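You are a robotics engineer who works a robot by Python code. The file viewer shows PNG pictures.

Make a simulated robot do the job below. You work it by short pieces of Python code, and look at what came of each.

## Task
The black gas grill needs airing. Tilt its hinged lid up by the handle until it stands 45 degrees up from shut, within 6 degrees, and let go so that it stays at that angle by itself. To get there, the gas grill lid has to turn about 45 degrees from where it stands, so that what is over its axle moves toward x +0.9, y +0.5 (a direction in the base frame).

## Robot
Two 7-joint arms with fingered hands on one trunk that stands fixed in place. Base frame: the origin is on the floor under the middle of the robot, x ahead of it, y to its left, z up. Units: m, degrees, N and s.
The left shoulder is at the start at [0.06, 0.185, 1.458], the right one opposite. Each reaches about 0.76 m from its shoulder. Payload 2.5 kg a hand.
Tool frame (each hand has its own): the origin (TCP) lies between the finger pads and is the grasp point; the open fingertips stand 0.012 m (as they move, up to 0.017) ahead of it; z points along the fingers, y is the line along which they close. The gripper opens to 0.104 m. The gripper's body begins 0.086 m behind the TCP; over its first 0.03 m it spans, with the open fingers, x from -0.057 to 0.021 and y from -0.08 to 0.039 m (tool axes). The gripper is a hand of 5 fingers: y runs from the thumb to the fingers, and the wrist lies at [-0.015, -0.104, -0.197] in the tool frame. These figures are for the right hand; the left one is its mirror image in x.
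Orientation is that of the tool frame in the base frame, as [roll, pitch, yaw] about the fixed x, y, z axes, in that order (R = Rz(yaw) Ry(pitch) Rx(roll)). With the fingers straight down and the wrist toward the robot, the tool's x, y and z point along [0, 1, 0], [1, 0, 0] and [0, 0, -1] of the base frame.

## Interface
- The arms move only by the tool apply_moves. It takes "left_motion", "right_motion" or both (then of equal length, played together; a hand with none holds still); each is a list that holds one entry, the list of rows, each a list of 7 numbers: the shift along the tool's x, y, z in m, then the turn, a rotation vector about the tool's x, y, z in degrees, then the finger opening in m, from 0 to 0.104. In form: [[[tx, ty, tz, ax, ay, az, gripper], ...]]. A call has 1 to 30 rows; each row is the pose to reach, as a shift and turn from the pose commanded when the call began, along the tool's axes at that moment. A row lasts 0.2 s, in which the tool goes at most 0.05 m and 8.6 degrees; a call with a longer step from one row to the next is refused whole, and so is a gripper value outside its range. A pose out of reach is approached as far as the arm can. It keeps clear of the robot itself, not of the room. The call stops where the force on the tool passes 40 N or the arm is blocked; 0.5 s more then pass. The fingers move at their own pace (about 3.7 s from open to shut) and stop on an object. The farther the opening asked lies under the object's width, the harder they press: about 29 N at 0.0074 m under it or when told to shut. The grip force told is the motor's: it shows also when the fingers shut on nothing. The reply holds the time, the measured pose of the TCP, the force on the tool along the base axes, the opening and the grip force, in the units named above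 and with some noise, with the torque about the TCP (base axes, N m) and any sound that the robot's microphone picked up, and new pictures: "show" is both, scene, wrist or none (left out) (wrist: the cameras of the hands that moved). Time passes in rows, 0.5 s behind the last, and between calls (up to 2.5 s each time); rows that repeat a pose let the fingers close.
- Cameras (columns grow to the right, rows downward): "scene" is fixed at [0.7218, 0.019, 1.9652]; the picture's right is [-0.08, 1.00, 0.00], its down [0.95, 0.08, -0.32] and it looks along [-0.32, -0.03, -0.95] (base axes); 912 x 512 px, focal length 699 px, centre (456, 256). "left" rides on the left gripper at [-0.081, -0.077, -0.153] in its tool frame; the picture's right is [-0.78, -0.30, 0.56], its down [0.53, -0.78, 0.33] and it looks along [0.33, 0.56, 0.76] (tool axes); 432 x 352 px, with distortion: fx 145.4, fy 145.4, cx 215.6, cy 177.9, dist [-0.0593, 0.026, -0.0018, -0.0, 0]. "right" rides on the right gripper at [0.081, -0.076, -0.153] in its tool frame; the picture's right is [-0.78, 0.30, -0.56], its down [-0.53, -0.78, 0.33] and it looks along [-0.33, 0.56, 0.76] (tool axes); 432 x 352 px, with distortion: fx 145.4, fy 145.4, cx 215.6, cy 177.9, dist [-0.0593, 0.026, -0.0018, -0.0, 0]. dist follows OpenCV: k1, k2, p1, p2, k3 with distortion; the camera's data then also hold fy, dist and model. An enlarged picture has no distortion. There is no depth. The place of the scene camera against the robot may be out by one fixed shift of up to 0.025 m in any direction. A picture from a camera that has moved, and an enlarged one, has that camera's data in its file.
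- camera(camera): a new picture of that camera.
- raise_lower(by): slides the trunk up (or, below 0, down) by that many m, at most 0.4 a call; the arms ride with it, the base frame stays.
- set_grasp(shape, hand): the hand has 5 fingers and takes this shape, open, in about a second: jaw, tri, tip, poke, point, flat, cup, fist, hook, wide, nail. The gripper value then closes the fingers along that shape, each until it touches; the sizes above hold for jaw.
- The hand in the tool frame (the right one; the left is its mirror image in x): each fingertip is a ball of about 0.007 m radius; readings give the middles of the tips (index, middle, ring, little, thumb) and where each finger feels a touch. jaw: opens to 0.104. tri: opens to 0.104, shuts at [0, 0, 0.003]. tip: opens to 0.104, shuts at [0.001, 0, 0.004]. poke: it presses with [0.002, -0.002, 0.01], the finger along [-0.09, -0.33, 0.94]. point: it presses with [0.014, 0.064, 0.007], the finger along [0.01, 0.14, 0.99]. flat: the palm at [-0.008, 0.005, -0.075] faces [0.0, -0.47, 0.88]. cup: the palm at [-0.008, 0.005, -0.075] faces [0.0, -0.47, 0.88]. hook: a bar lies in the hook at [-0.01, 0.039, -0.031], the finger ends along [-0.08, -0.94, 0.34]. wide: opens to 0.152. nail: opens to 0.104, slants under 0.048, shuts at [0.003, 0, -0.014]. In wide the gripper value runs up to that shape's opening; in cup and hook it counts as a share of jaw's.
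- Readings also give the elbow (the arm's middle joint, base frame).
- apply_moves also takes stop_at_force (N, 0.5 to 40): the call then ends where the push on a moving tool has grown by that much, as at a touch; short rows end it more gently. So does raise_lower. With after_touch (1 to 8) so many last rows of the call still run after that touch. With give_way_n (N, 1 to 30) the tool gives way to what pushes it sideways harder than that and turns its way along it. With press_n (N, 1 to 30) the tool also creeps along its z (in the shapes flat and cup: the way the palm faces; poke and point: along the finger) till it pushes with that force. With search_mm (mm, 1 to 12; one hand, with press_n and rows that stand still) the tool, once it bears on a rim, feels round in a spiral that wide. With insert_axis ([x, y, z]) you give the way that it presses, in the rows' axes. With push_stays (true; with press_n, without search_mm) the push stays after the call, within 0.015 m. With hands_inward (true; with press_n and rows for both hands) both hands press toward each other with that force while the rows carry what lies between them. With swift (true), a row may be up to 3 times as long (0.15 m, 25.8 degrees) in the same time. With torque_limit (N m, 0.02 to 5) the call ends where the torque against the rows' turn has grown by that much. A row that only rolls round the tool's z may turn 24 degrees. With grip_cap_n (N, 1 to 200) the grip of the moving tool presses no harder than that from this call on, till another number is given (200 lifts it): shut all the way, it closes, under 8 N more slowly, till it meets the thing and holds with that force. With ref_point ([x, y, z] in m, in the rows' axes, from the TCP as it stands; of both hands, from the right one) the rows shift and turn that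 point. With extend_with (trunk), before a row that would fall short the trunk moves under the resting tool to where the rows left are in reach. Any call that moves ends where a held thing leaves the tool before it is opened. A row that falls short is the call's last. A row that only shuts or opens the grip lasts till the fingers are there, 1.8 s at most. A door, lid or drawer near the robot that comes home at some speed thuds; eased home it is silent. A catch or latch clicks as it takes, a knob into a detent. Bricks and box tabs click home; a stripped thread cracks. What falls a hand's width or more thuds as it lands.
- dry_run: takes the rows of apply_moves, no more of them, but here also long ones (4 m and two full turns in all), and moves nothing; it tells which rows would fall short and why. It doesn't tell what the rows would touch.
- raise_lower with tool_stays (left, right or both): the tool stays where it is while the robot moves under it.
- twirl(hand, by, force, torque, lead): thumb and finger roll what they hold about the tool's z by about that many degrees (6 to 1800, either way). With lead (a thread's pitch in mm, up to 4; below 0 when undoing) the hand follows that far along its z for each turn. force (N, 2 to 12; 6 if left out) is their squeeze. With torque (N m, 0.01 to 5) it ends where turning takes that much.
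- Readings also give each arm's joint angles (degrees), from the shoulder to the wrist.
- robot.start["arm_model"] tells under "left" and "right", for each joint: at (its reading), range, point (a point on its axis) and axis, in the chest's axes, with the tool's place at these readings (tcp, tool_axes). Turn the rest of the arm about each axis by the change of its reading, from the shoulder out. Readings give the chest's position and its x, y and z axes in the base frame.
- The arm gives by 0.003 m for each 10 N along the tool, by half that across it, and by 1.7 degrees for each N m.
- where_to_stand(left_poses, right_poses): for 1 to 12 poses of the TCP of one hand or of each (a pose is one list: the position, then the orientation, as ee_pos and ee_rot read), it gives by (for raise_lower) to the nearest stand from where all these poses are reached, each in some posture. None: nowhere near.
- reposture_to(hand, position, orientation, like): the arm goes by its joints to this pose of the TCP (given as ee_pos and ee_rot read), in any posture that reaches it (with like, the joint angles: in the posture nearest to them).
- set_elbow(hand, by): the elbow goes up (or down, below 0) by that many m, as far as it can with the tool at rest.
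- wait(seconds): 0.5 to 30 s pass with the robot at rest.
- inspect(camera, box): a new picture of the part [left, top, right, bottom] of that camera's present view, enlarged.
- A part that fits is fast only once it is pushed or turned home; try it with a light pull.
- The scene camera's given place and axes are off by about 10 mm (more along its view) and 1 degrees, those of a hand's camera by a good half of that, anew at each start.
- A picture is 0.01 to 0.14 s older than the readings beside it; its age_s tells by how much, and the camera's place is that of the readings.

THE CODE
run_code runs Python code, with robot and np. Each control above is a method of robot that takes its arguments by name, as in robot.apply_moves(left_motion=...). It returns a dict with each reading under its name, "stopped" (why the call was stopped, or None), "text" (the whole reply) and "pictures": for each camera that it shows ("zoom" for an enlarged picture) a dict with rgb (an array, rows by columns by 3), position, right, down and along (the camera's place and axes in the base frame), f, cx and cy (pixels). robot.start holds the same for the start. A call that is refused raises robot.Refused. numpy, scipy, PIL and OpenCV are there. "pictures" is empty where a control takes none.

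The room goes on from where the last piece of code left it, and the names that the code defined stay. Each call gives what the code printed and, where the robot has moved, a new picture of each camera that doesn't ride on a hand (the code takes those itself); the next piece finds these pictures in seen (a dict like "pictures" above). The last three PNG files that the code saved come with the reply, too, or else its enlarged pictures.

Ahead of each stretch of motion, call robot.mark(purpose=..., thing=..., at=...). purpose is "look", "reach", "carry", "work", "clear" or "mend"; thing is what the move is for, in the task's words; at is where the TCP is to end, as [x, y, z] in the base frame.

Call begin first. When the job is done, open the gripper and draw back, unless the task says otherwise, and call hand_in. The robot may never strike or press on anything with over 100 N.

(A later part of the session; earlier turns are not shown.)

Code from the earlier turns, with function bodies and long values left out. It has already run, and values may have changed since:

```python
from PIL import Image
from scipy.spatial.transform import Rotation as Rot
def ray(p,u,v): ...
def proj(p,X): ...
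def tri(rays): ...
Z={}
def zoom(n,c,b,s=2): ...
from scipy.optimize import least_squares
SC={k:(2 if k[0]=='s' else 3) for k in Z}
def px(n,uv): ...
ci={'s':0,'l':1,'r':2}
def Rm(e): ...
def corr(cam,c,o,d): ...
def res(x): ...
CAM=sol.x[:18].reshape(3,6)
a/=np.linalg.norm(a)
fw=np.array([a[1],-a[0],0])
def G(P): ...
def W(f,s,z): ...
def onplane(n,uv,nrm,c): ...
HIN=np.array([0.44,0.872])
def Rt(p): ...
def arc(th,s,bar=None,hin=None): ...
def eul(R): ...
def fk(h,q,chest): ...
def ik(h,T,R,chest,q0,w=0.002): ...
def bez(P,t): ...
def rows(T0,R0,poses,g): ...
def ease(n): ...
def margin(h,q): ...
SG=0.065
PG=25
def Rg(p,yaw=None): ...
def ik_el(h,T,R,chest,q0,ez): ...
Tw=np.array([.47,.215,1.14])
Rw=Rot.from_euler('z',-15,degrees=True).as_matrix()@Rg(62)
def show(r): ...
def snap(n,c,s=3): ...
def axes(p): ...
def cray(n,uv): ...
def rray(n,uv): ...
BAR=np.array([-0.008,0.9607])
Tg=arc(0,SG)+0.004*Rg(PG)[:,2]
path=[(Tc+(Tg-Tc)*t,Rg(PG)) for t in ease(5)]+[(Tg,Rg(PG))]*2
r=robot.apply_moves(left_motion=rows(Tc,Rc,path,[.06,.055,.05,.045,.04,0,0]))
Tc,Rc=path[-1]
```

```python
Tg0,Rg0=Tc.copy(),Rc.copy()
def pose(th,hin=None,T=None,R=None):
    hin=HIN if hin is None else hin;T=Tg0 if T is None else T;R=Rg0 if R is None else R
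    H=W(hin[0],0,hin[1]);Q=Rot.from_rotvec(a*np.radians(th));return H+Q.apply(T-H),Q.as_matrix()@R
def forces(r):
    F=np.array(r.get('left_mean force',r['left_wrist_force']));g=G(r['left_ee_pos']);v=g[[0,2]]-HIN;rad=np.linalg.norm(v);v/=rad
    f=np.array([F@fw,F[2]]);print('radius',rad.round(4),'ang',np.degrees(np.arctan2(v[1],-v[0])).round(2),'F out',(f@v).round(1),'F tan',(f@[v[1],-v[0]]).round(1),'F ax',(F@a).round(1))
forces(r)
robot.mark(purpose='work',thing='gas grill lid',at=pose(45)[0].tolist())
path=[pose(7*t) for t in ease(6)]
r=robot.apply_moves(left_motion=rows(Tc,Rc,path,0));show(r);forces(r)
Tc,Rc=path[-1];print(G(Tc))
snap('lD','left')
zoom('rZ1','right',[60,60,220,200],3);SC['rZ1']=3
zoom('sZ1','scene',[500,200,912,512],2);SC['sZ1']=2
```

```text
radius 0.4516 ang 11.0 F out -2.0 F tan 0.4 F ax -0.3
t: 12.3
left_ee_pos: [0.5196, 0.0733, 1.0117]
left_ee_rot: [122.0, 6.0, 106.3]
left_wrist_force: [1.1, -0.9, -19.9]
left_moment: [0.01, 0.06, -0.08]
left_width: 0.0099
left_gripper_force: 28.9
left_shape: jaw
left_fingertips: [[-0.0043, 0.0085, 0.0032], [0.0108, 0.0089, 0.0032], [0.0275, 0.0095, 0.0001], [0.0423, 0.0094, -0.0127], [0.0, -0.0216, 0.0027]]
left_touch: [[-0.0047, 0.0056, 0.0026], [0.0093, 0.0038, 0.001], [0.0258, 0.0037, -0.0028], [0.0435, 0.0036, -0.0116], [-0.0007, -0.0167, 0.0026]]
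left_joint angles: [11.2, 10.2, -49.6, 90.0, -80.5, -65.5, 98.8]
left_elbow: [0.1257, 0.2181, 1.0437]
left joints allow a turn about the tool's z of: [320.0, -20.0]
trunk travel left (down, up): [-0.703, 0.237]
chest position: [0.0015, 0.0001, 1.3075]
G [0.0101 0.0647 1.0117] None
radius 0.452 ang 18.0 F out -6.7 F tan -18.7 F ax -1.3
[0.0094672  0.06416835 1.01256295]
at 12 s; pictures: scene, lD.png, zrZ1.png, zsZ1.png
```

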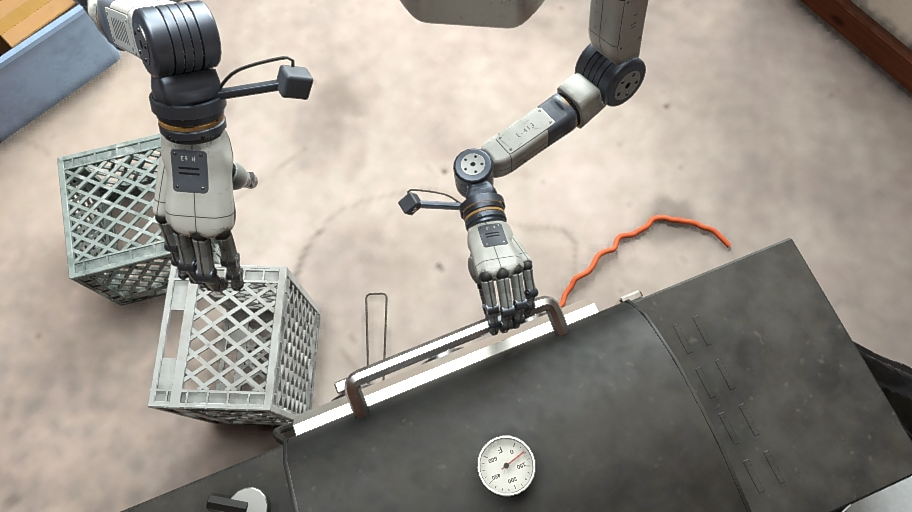

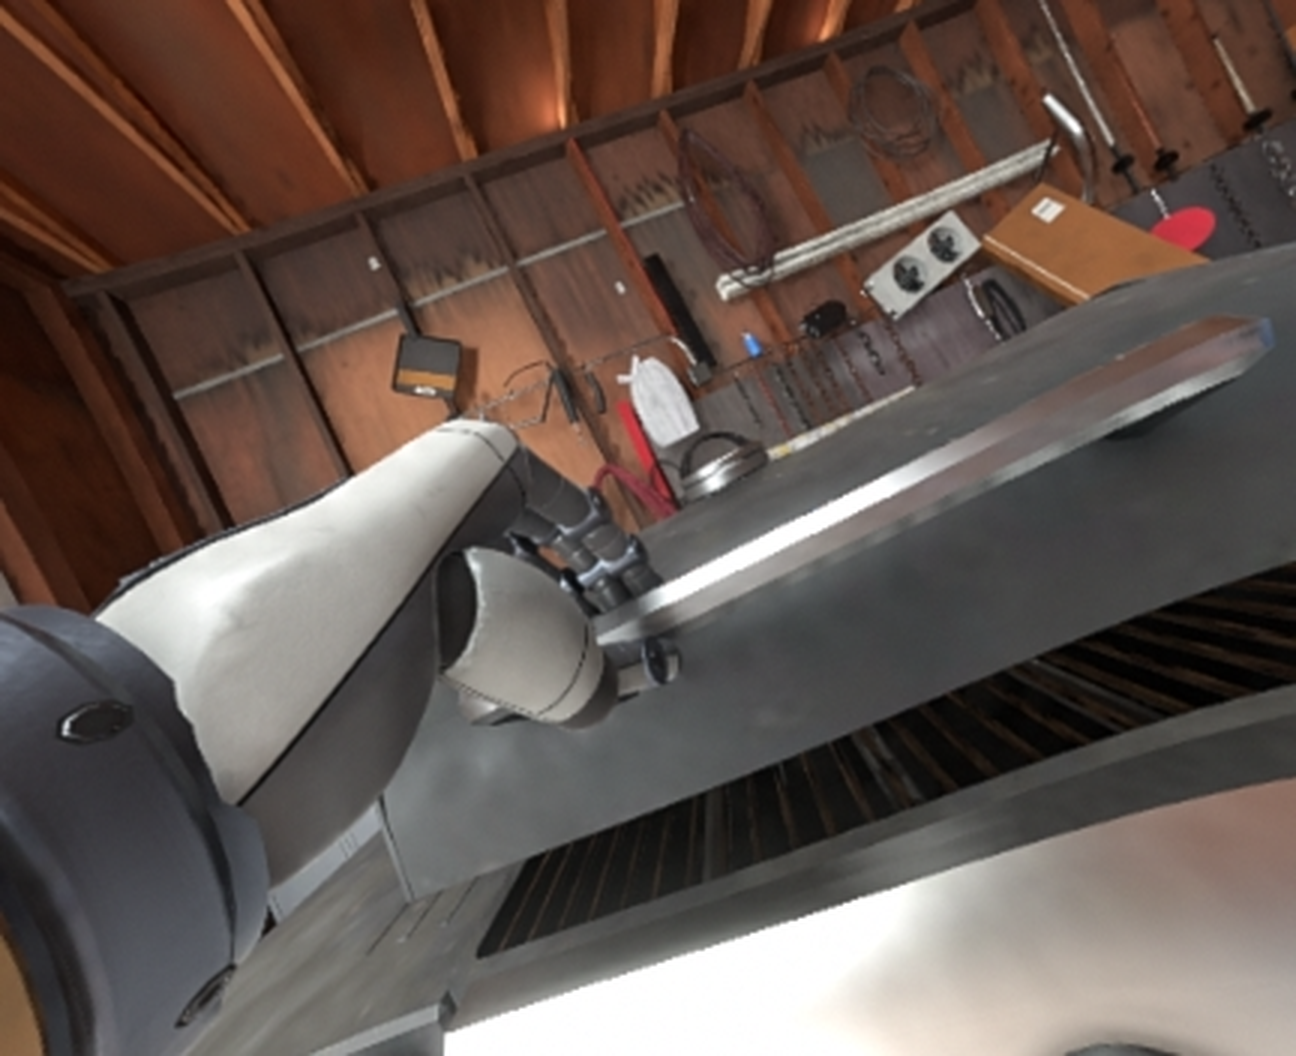

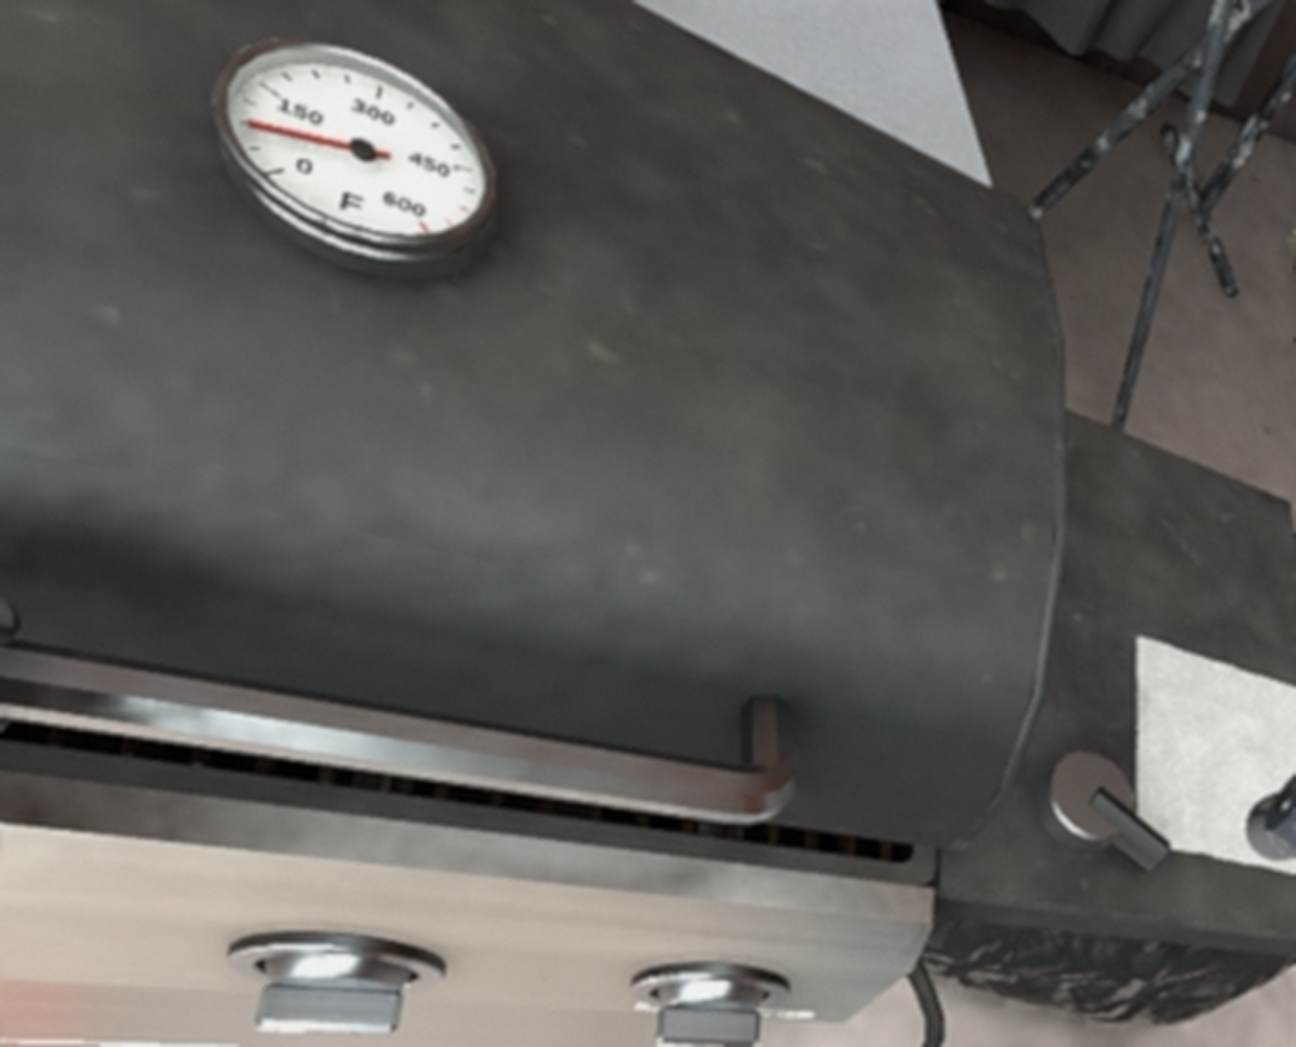

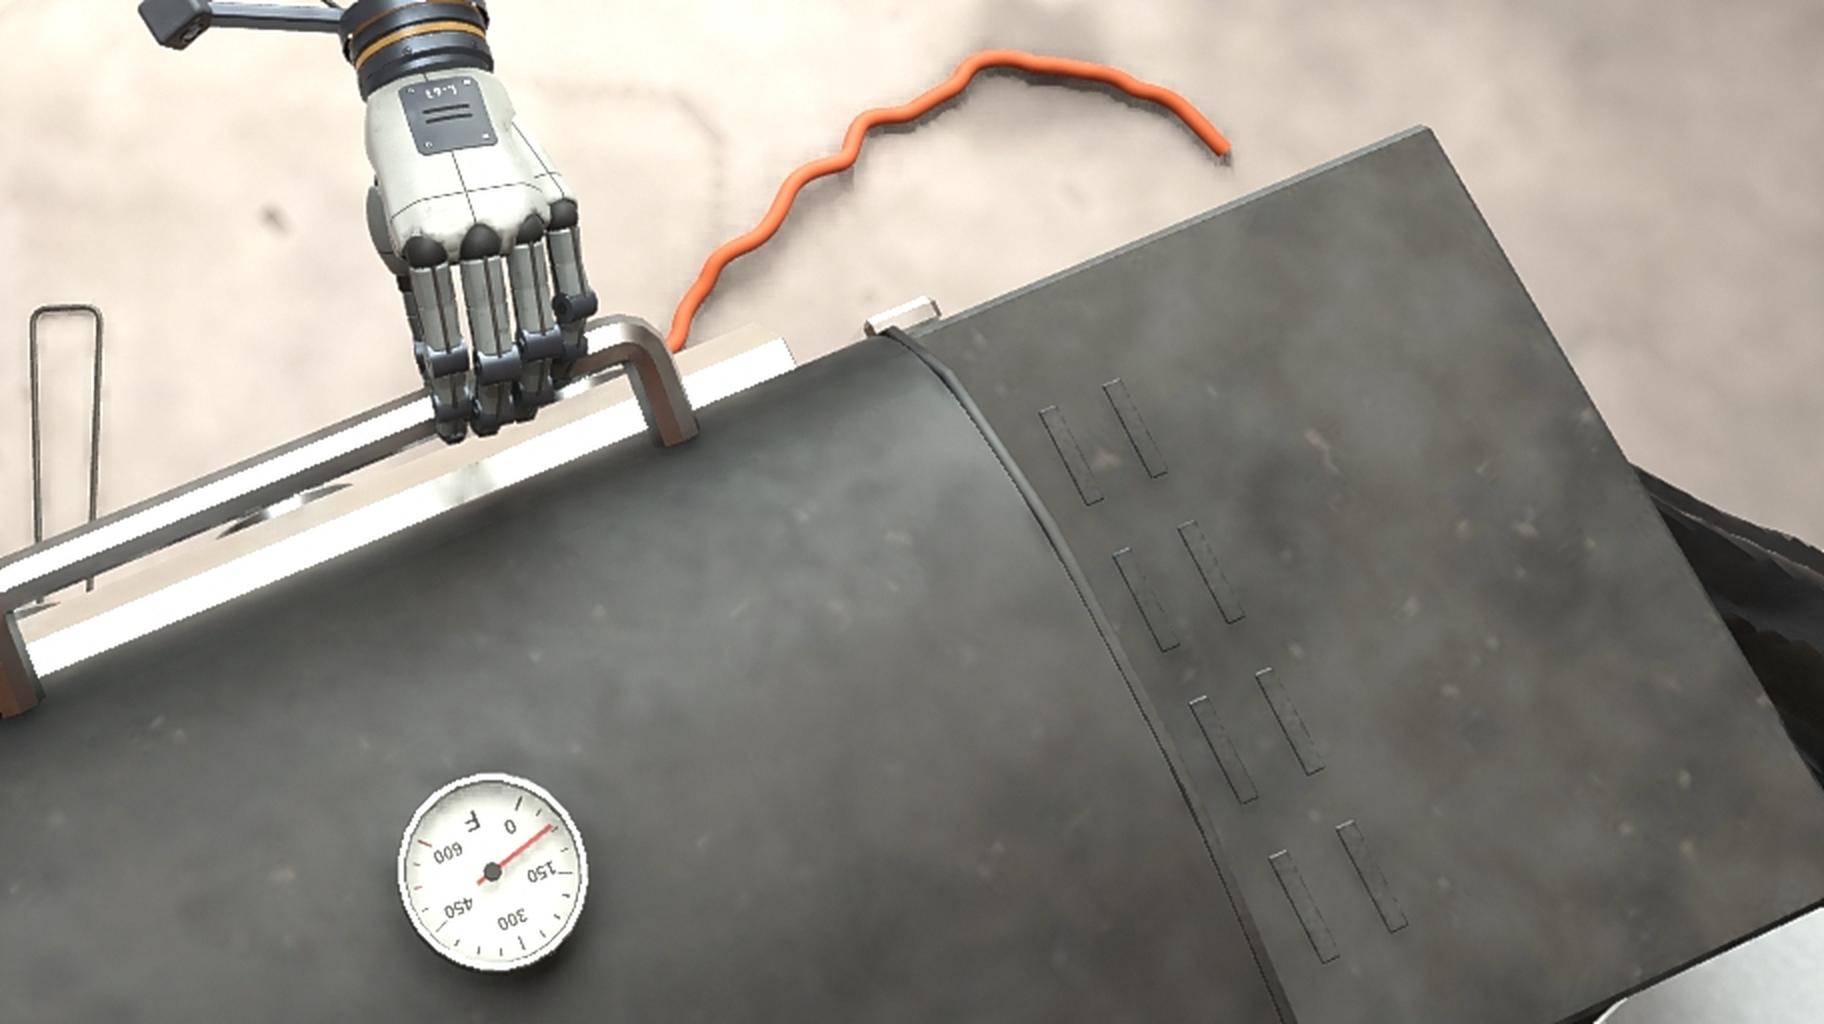

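```python
TR={ # name: list of (state, picture, uv)
'thermo':[(0,'s2',(468,824)),(0,'l3',(243,827)),(0,'rZ0',(360,262)),(1,'sZ1',(492,872)),(1,'rZ0',(363,149))],
'sp2':[(0,'s2',(268,836)),(0,'l3',(438,716)),(0,'rZ0',(588,445)),(1,'sZ1',(284,875)),(1,'rZ0',(601,349))],
'sp1':[(0,'s2',(860,515)),(0,'l2',(703,506)),(1,'sZ1',(899,537))],
'postL':[(0,'s2',(651,440)),(0,'r3',(397,357)),(0,'l2',(990,520)),(1,'sZ1',(676,445))],
'postR':[(0,'s3',(1172,620)),(0,'l3',(843,710)),(0,'rZ0',(740,765)),(1,'rZ0',(765,697))],
'sp3':[(0,'s2',(150,700)),(0,'rZ0',(630,657)),(1,'sZ1',(157,723)),(1,'rZ0',(650,576))],
'sp4':[(0,'l3',(182,464)),(0,'rZ0',(807,217)),(1,'rZ0',(822,168))],
}
def fit(TR,th0):
    ks=list(TR);RR={k:[(s,)+cray(n,uv) for s,n,uv in v] for k,v in TR.items()}
    P0_=np.array([tri([(o,d) for s,o,d in RR[k] if s==0])[0] for k in ks]);m=len(th0)
    def f(x):
        H=W(x[0],0,x[1]);th=np.r_[0,x[2:2+m]];P=x[2+m:].reshape(-1,3);out=[]
        for k,p in zip(ks,P):
            for s,o,d in RR[k]:
                v=H+Rot.from_rotvec(a*np.radians(th[s])).apply(p-H)-o;out+=list(np.cross(v/np.linalg.norm(v),d)/.001)
        return out
    s=least_squares(f,np.r_[HIN,th0,P0_.ravel()],loss='linear');sd=np.sqrt(np.diag(np.linalg.inv(s.jac.T@s.jac)))
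    print('hinge,angles',s.x[:2+m].round(4),'sd',sd[:2+m].round(4),'cost',s.cost);return s.x
fit(TR,[6.5]);
```

```text
hinge,angles [0.4558 0.8732 6.129 ] sd [0.0181 0.0103 0.3641] cost 24.412154628587583
at 12 s; pictures: none, as the robot has not moved
```

```python
def seg(T,R,dth,n,hin,dr=0):
    out=[]
    for t in ease(n):
        P,Q=pose(dth*t,hin,T,R);v=P-W(hin[0],G(P)[1],hin[1]);out.append((P+dr*t*v/np.linalg.norm(v),Q))
    return out
path=seg(Tc,Rc,17,12,HIN,-0.0015)
r=robot.apply_moves(left_motion=rows(Tc,Rc,path,0));show(r);forces(r)
Tc,Rc=path[-1];print(G(Tc))
snap('lE','left')
snap('rE','right')
zoom('rZ2','right',[60,20,240,190],3);SC['rZ2']=3
```

```text
t: 15.1
left_ee_pos: [0.5734, 0.0994, 1.129]
left_ee_rot: [138.8, 8.7, 108.8]
left_wrist_force: [-2.2, -3.1, -16.2]
left_moment: [-0.02, 0.09, -0.12]
left_width: 0.01
left_gripper_force: 29.0
left_shape: jaw
left_fingertips: [[-0.0043, 0.0085, 0.0032], [0.0108, 0.0089, 0.0032], [0.0275, 0.0095, 0.0001], [0.0423, 0.0094, -0.0127], [0.0, -0.0216, 0.0027]]
left_touch: [[-0.0038, 0.0054, 0.0016], [0.0105, 0.0035, 0.0007], [0.0266, 0.0041, -0.0012], [0.0435, 0.0047, -0.0118], [0.0003, -0.0161, 0.0022]]
left_joint angles: [31.1, 12.8, -40.4, 107.4, -34.5, -77.5, 63.7]
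left_elbow: [0.2107, 0.233, 1.0884]
left joints allow a turn about the tool's z of: [280.0, -50.0]
trunk travel left (down, up): [-0.703, 0.237]
chest position: [0.0007, 0.0001, 1.3088]
G [0.0699 0.0638 1.129 ] None
radius 0.4506 ang 34.78 F out -6.5 F tan -15.2 F ax -1.8
[0.07060357 0.06416835 1.13143452]
at 15 s; pictures: scene, lE.png, rE.png, zrZ2.png
```

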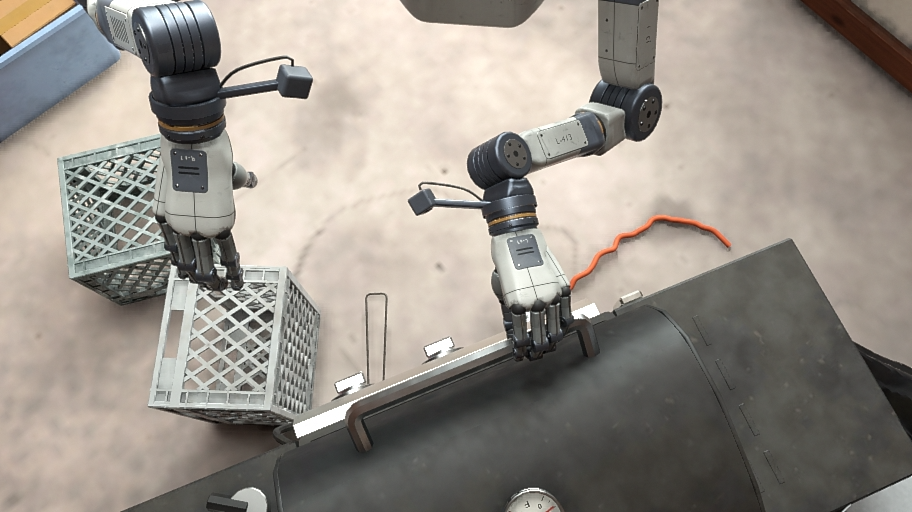

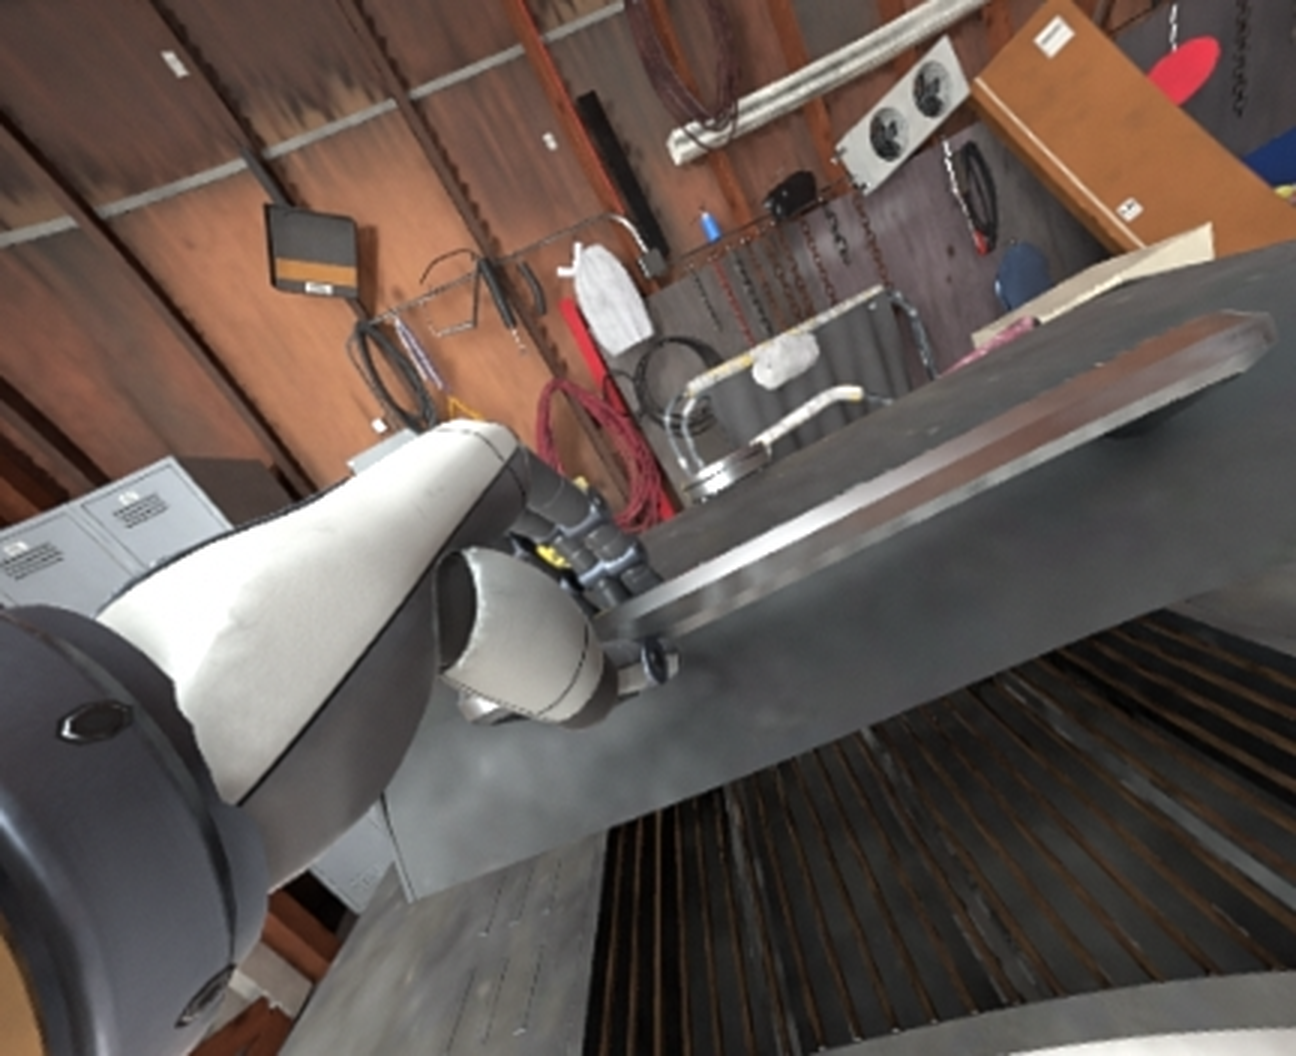

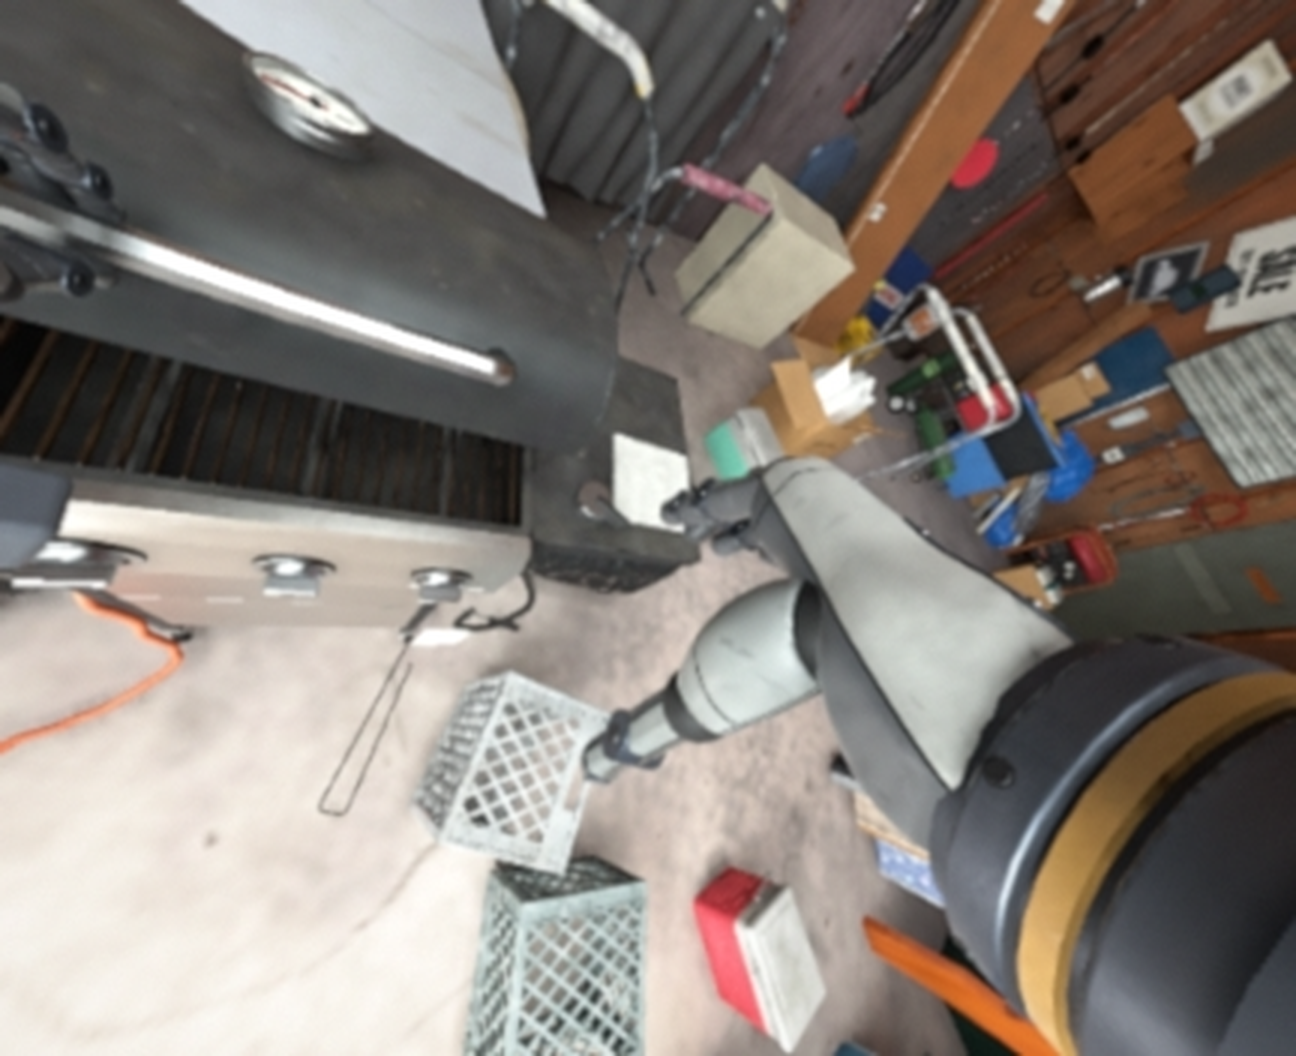

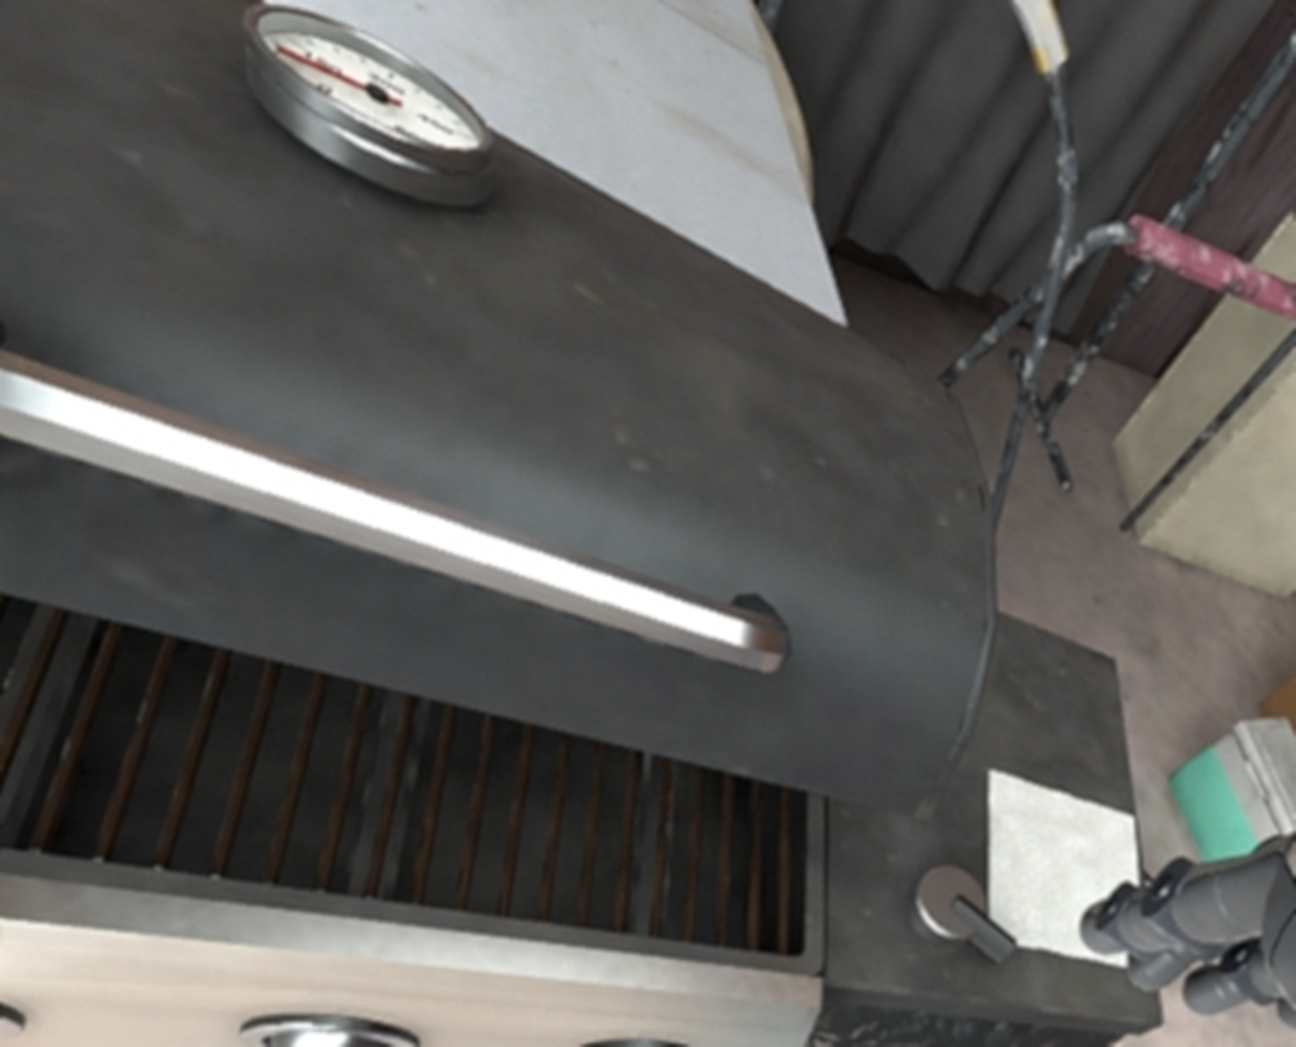

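```python
TR['thermo'].append((2,'rZ2',(378,92)));TR['sp2'].append((2,'rZ2',(585,293)));TR['sp3'].append((2,'rZ2',(637,464)))
TR['postL'].append((2,'s0',(592*2,355*2)));TR['postR'].append((2,'s0',(365*2,450*2)))
fit(TR,[6.5,23]);
path=seg(Tc,Rc,22,15,HIN,-0.003)
dr=robot.dry_run(left_motion=rows(Tc,Rc,path,0))['text'];print(dr)
assert 'every row' in dr
r=robot.apply_moves(left_motion=rows(Tc,Rc,path,0));show(r);forces(r)
Tc,Rc=path[-1];print(G(Tc))
snap('lF','left')
snap('rF','right')
```

```text
hinge,angles [ 0.4297  0.8814  6.6286 23.8706] sd [0.0084 0.0052 0.2211 0.7203] cost 51.15334882966666
every row is in reach
left fingertips at the last pose, as now bent (base frame): [[0.696, 0.157, 1.249], [0.691, 0.17, 1.246], [0.683, 0.185, 1.246], [0.673, 0.2, 1.255], [0.67, 0.148, 1.239]]
t: 18.6
left_ee_pos: [0.6845, 0.1566, 1.2492]
left_ee_rot: [160.8, 11.1, 112.3]
left_wrist_force: [-3.8, -1.9, -11.8]
left_moment: [-0.03, 0.0, -0.16]
left_width: 0.0096
left_gripper_force: 29.3
left_shape: jaw
left_fingertips: [[-0.0033, 0.0094, 0.0032], [0.0108, 0.0089, 0.0032], [0.0275, 0.0095, 0.0001], [0.042, 0.0086, -0.0118], [0.0012, -0.021, 0.0032]]
left_touch: [[-0.0024, 0.0049, 0.0019], [0.0104, 0.0056, 0.0026], [0.0275, 0.0037, -0.0022], [0.0416, 0.0058, -0.0116], [0.0014, -0.0162, 0.0021]]
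left_joint angles: [73.6, 11.1, -31.2, 65.8, 7.3, -81.6, 47.2]
left_elbow: [0.3206, 0.2253, 1.2472]
left joints allow a turn about the tool's z of: [80.0, -40.0]
trunk travel left (down, up): [-0.703, 0.237]
chest position: [0.0008, -0.0003, 1.3081]
G [0.1948 0.065  1.2492] None
radius 0.4499 ang 56.98 F out -7.6 F tan -10.0 F ax 0.0
[0.19631783 0.06416835 1.24840352]
at 19 s; pictures: scene, lF.png, rF.png
```

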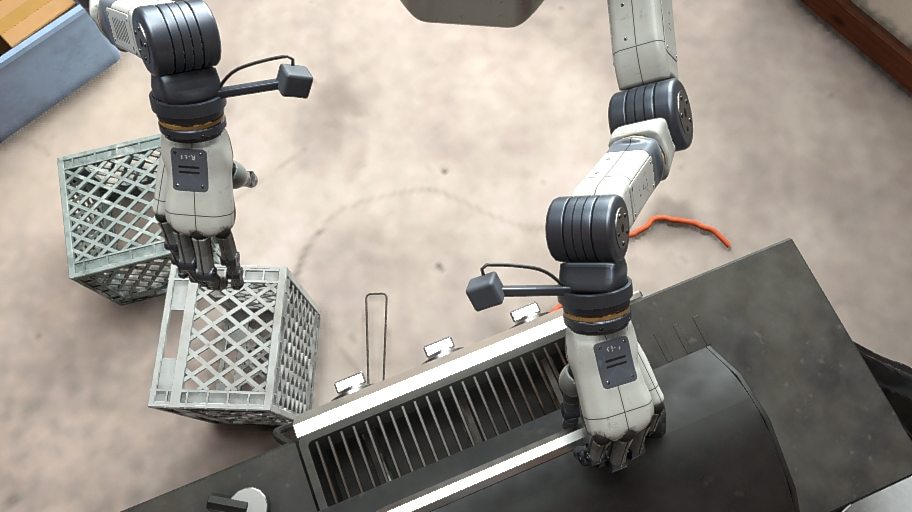

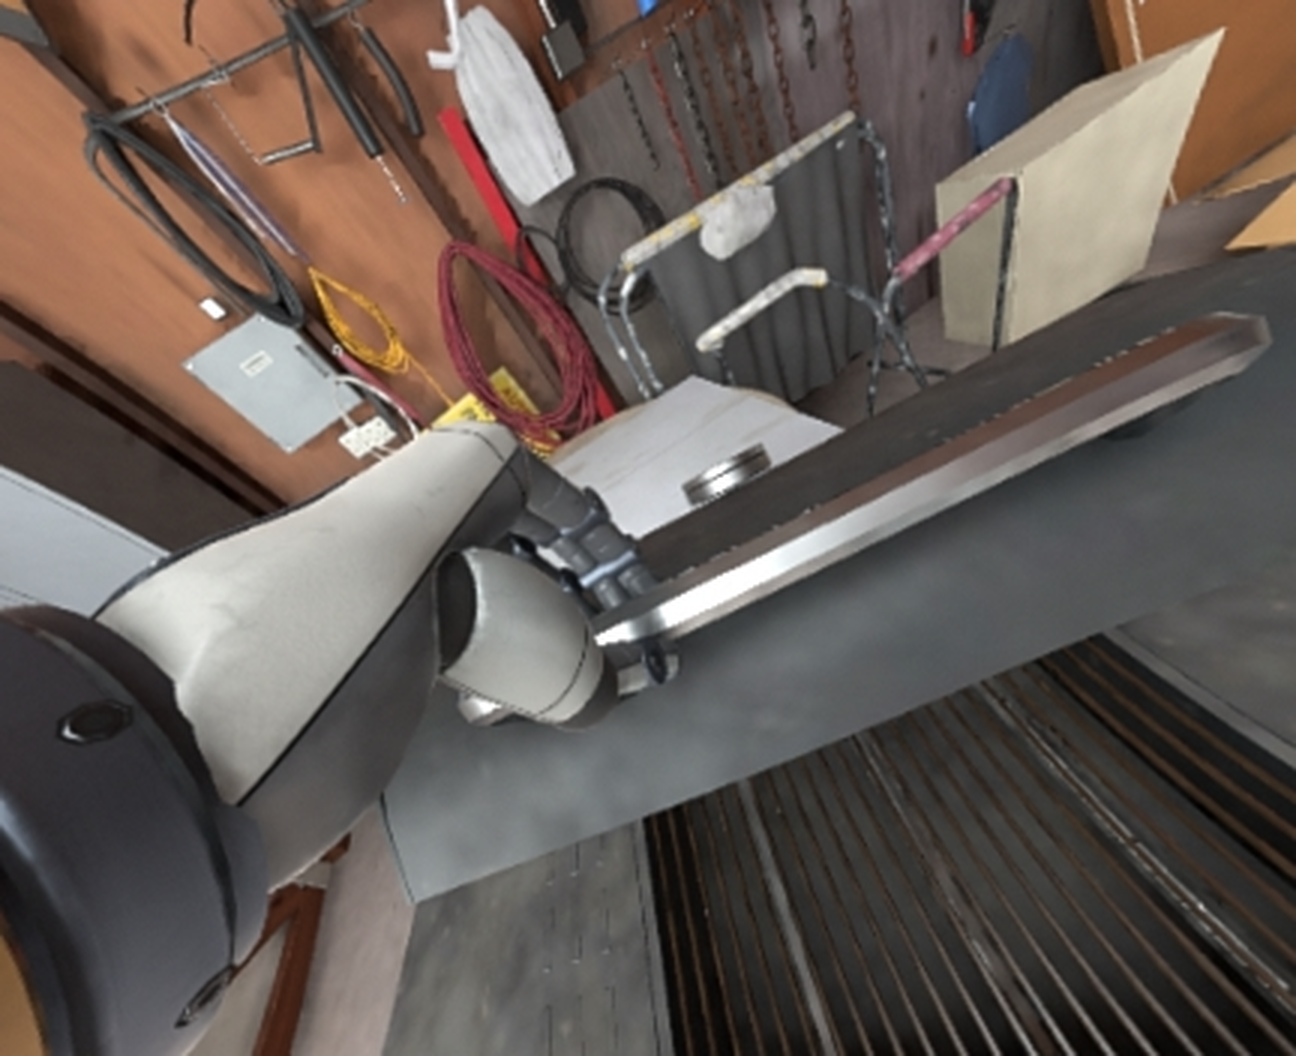

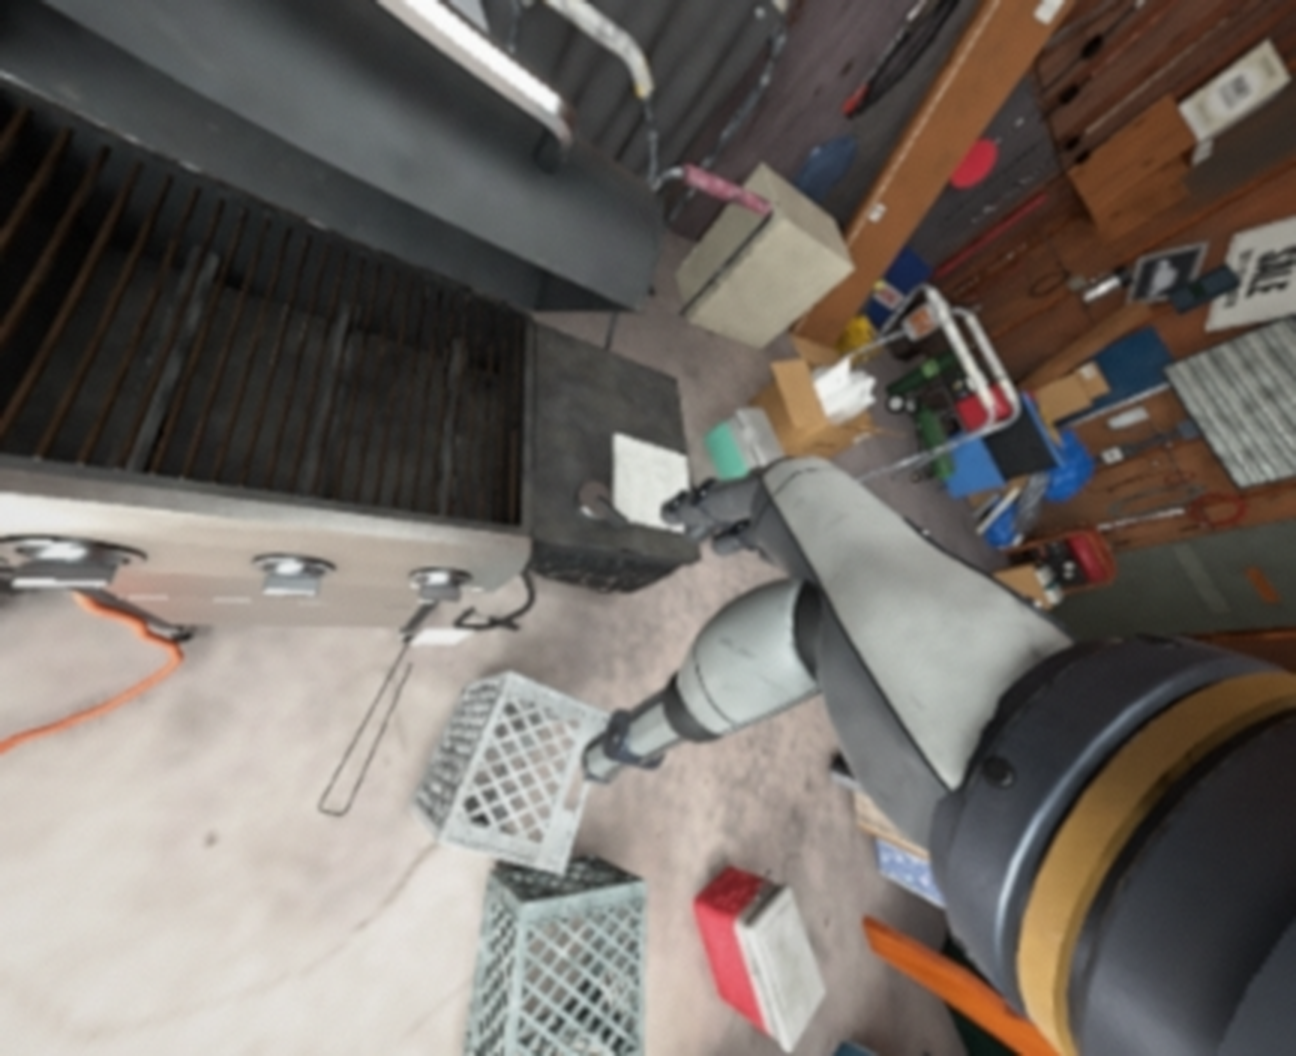

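```python
print('hand turn',np.degrees(Rot.from_matrix(Rm(r['left_ee_rot'])@Rm([114.5,4.6,105.9]).T).as_rotvec())@a)
sF=seen['scene']
robot.mark(purpose='clear',thing='gas grill lid handle',at=Tc.tolist())
r=robot.apply_moves(left_motion=[[[0,0,0,0,0,0,0.055]]]);show(r);forces(r)
snap('lG','left')
snap('rG','right')
```

```text
hand turn 46.27375284956645
t: 20.9
left_ee_pos: [0.6828, 0.1555, 1.2492]
left_ee_rot: [161.0, 11.1, 112.1]
left_wrist_force: [0.8, 0.4, 0.5]
left_mean force: [-0.06, 0.06, -3.26]
left_moment: [0.02, 0.01, -0.01]
left_width: 0.0547
left_gripper_force: 0.0
left_shape: jaw
left_fingertips: [[-0.0061, 0.0343, 0.0037], [0.0111, 0.0331, 0.0052], [0.0287, 0.0349, -0.0005], [0.0428, 0.0365, -0.0113], [0.0003, -0.0363, 0.003]]
left_joint angles: [73.7, 11.2, -31.2, 65.8, 7.6, -81.8, 46.9]
left_elbow: [0.3212, 0.2289, 1.2508]
left joints allow a turn about the tool's z of: [80.0, -40.0]
trunk travel left (down, up): [-0.703, 0.237]
chest position: [-0.001, -0.001, 1.3081]
G [0.1928 0.0648 1.2492] None
radius 0.451 ang 56.76 F out -2.7 F tan -1.8 F ax 0.1
at 21 s; pictures: scene, lG.png, rG.png
```

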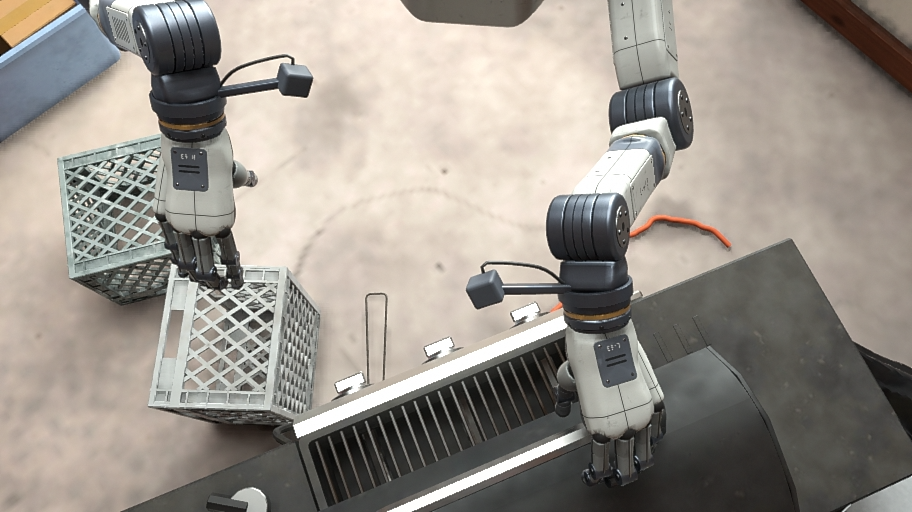

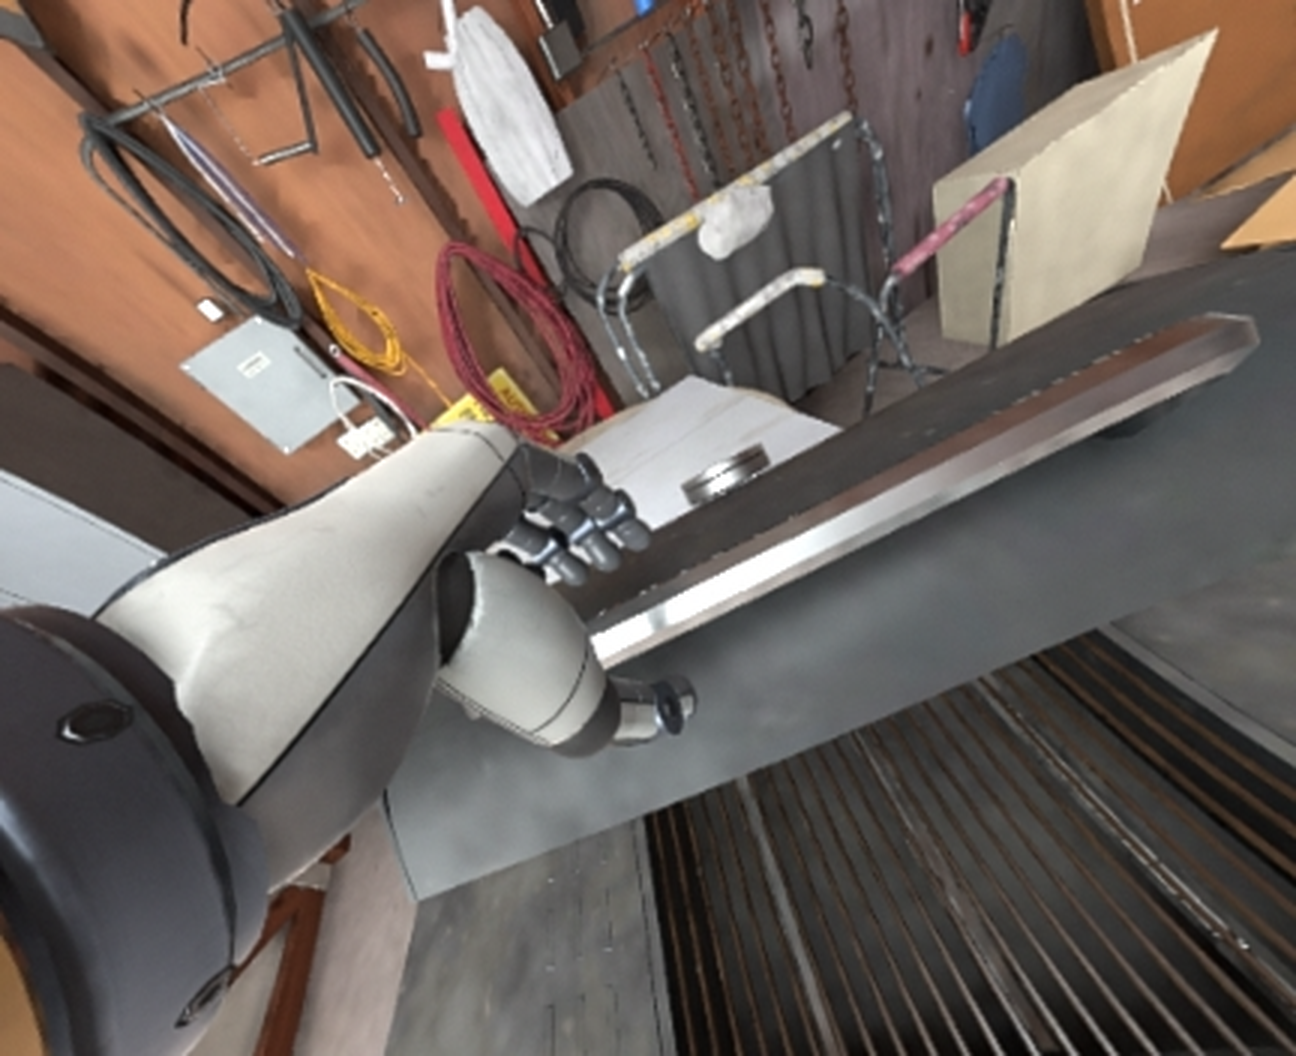

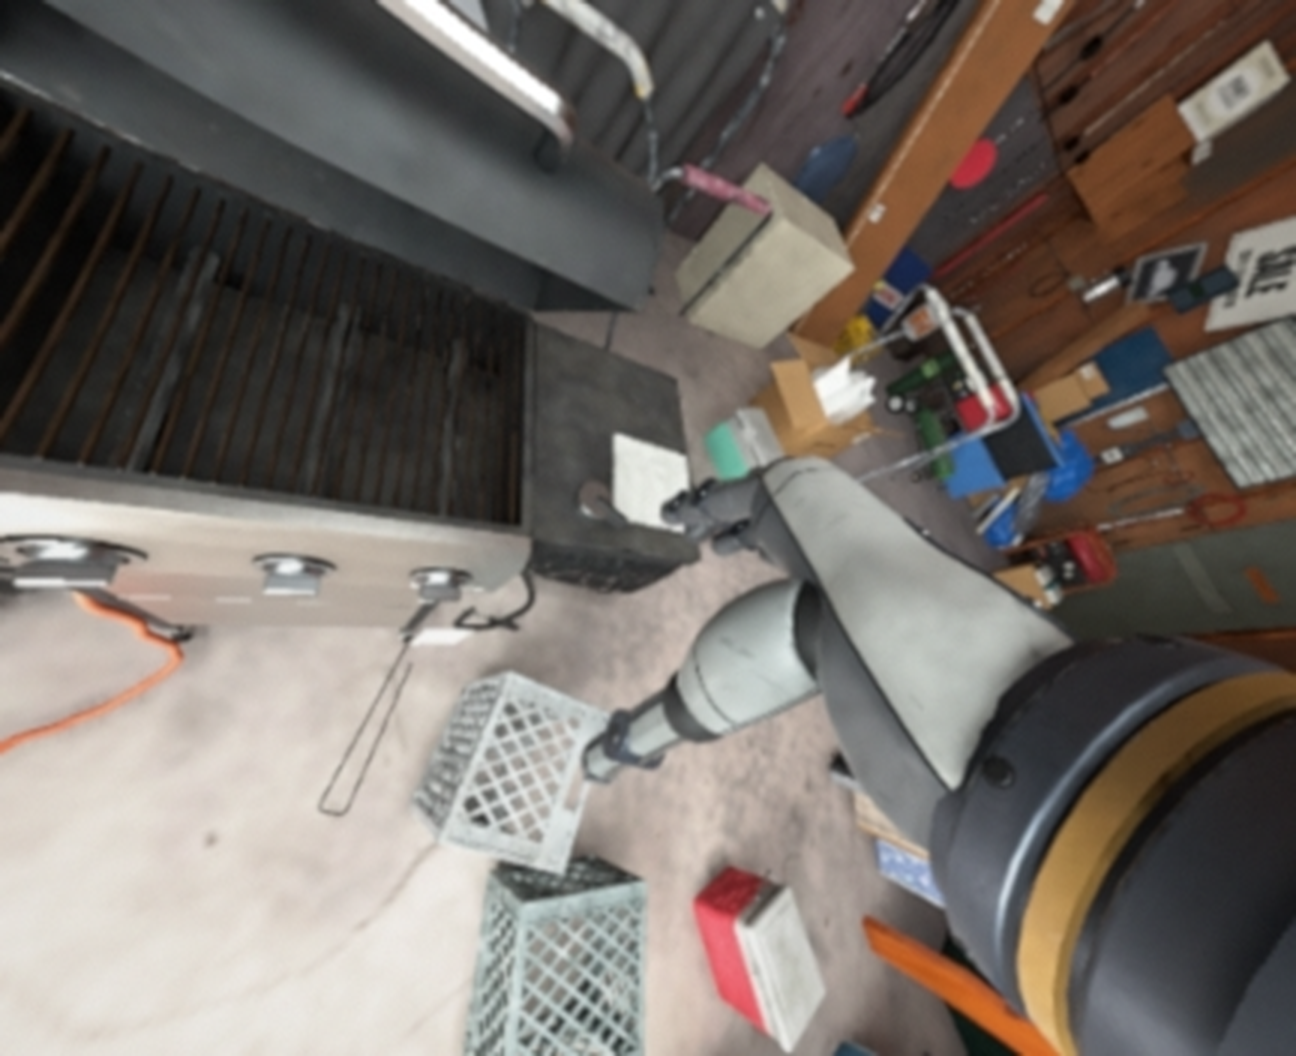

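```python
zt=Rc[:,2]
Te=Tc-0.075*zt+np.array([-0.12,0,0])
path=[(bez([Tc,Tc-0.06*zt,Tc-0.08*zt,Te],t),Rot.from_rotvec(-a*np.radians(15*t)).as_matrix()@Rc) for t in ease(10)]
mv=rows(Tc,Rc,path,np.linspace(.06,.104,10))
dr=robot.dry_run(left_motion=mv)['text'];print(dr)
assert 'every row' in dr
robot.mark(purpose='clear',thing='gas grill lid handle',at=Te.tolist())
r=robot.apply_moves(left_motion=mv);show(r)
Tc,Rc=path[-1]
snap('lH','left');snap('rH','right');snap('sH','scene',2)
```

```text
every row is in reach
left fingertips at the last pose, as now bent (base frame): [[0.568, 0.168, 1.335], [0.562, 0.183, 1.332], [0.554, 0.199, 1.333], [0.544, 0.213, 1.341], [0.513, 0.147, 1.295]]
t: 23.4
left_ee_pos: [0.5386, 0.1603, 1.3177]
left_ee_rot: [145.3, 10.1, 109.9]
left_wrist_force: [0.5, 0.5, -0.3]
left_moment: [0.03, 0.01, 0.0]
left_width: 0.0984
left_gripper_force: 0.1
left_shape: jaw
left_fingertips: [[-0.0054, 0.0584, 0.0026], [0.011, 0.059, 0.0041], [0.0269, 0.0604, 0.0005], [0.0436, 0.0571, -0.0194], [-0.0001, -0.0587, 0.0021]]
left_joint angles: [63.7, 22.3, -31.3, 118.2, 1.8, -108.7, 50.3]
left_elbow: [0.294, 0.2761, 1.21]
left joints allow a turn about the tool's z of: [230.0, -10.0]
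trunk travel left (down, up): [-0.703, 0.237]
chest position: [-0.0011, -0.0009, 1.3081]
G [0.0662 0.1338 1.3177] None
at 23 s; pictures: scene, lH.png, rH.png, sH.png
```

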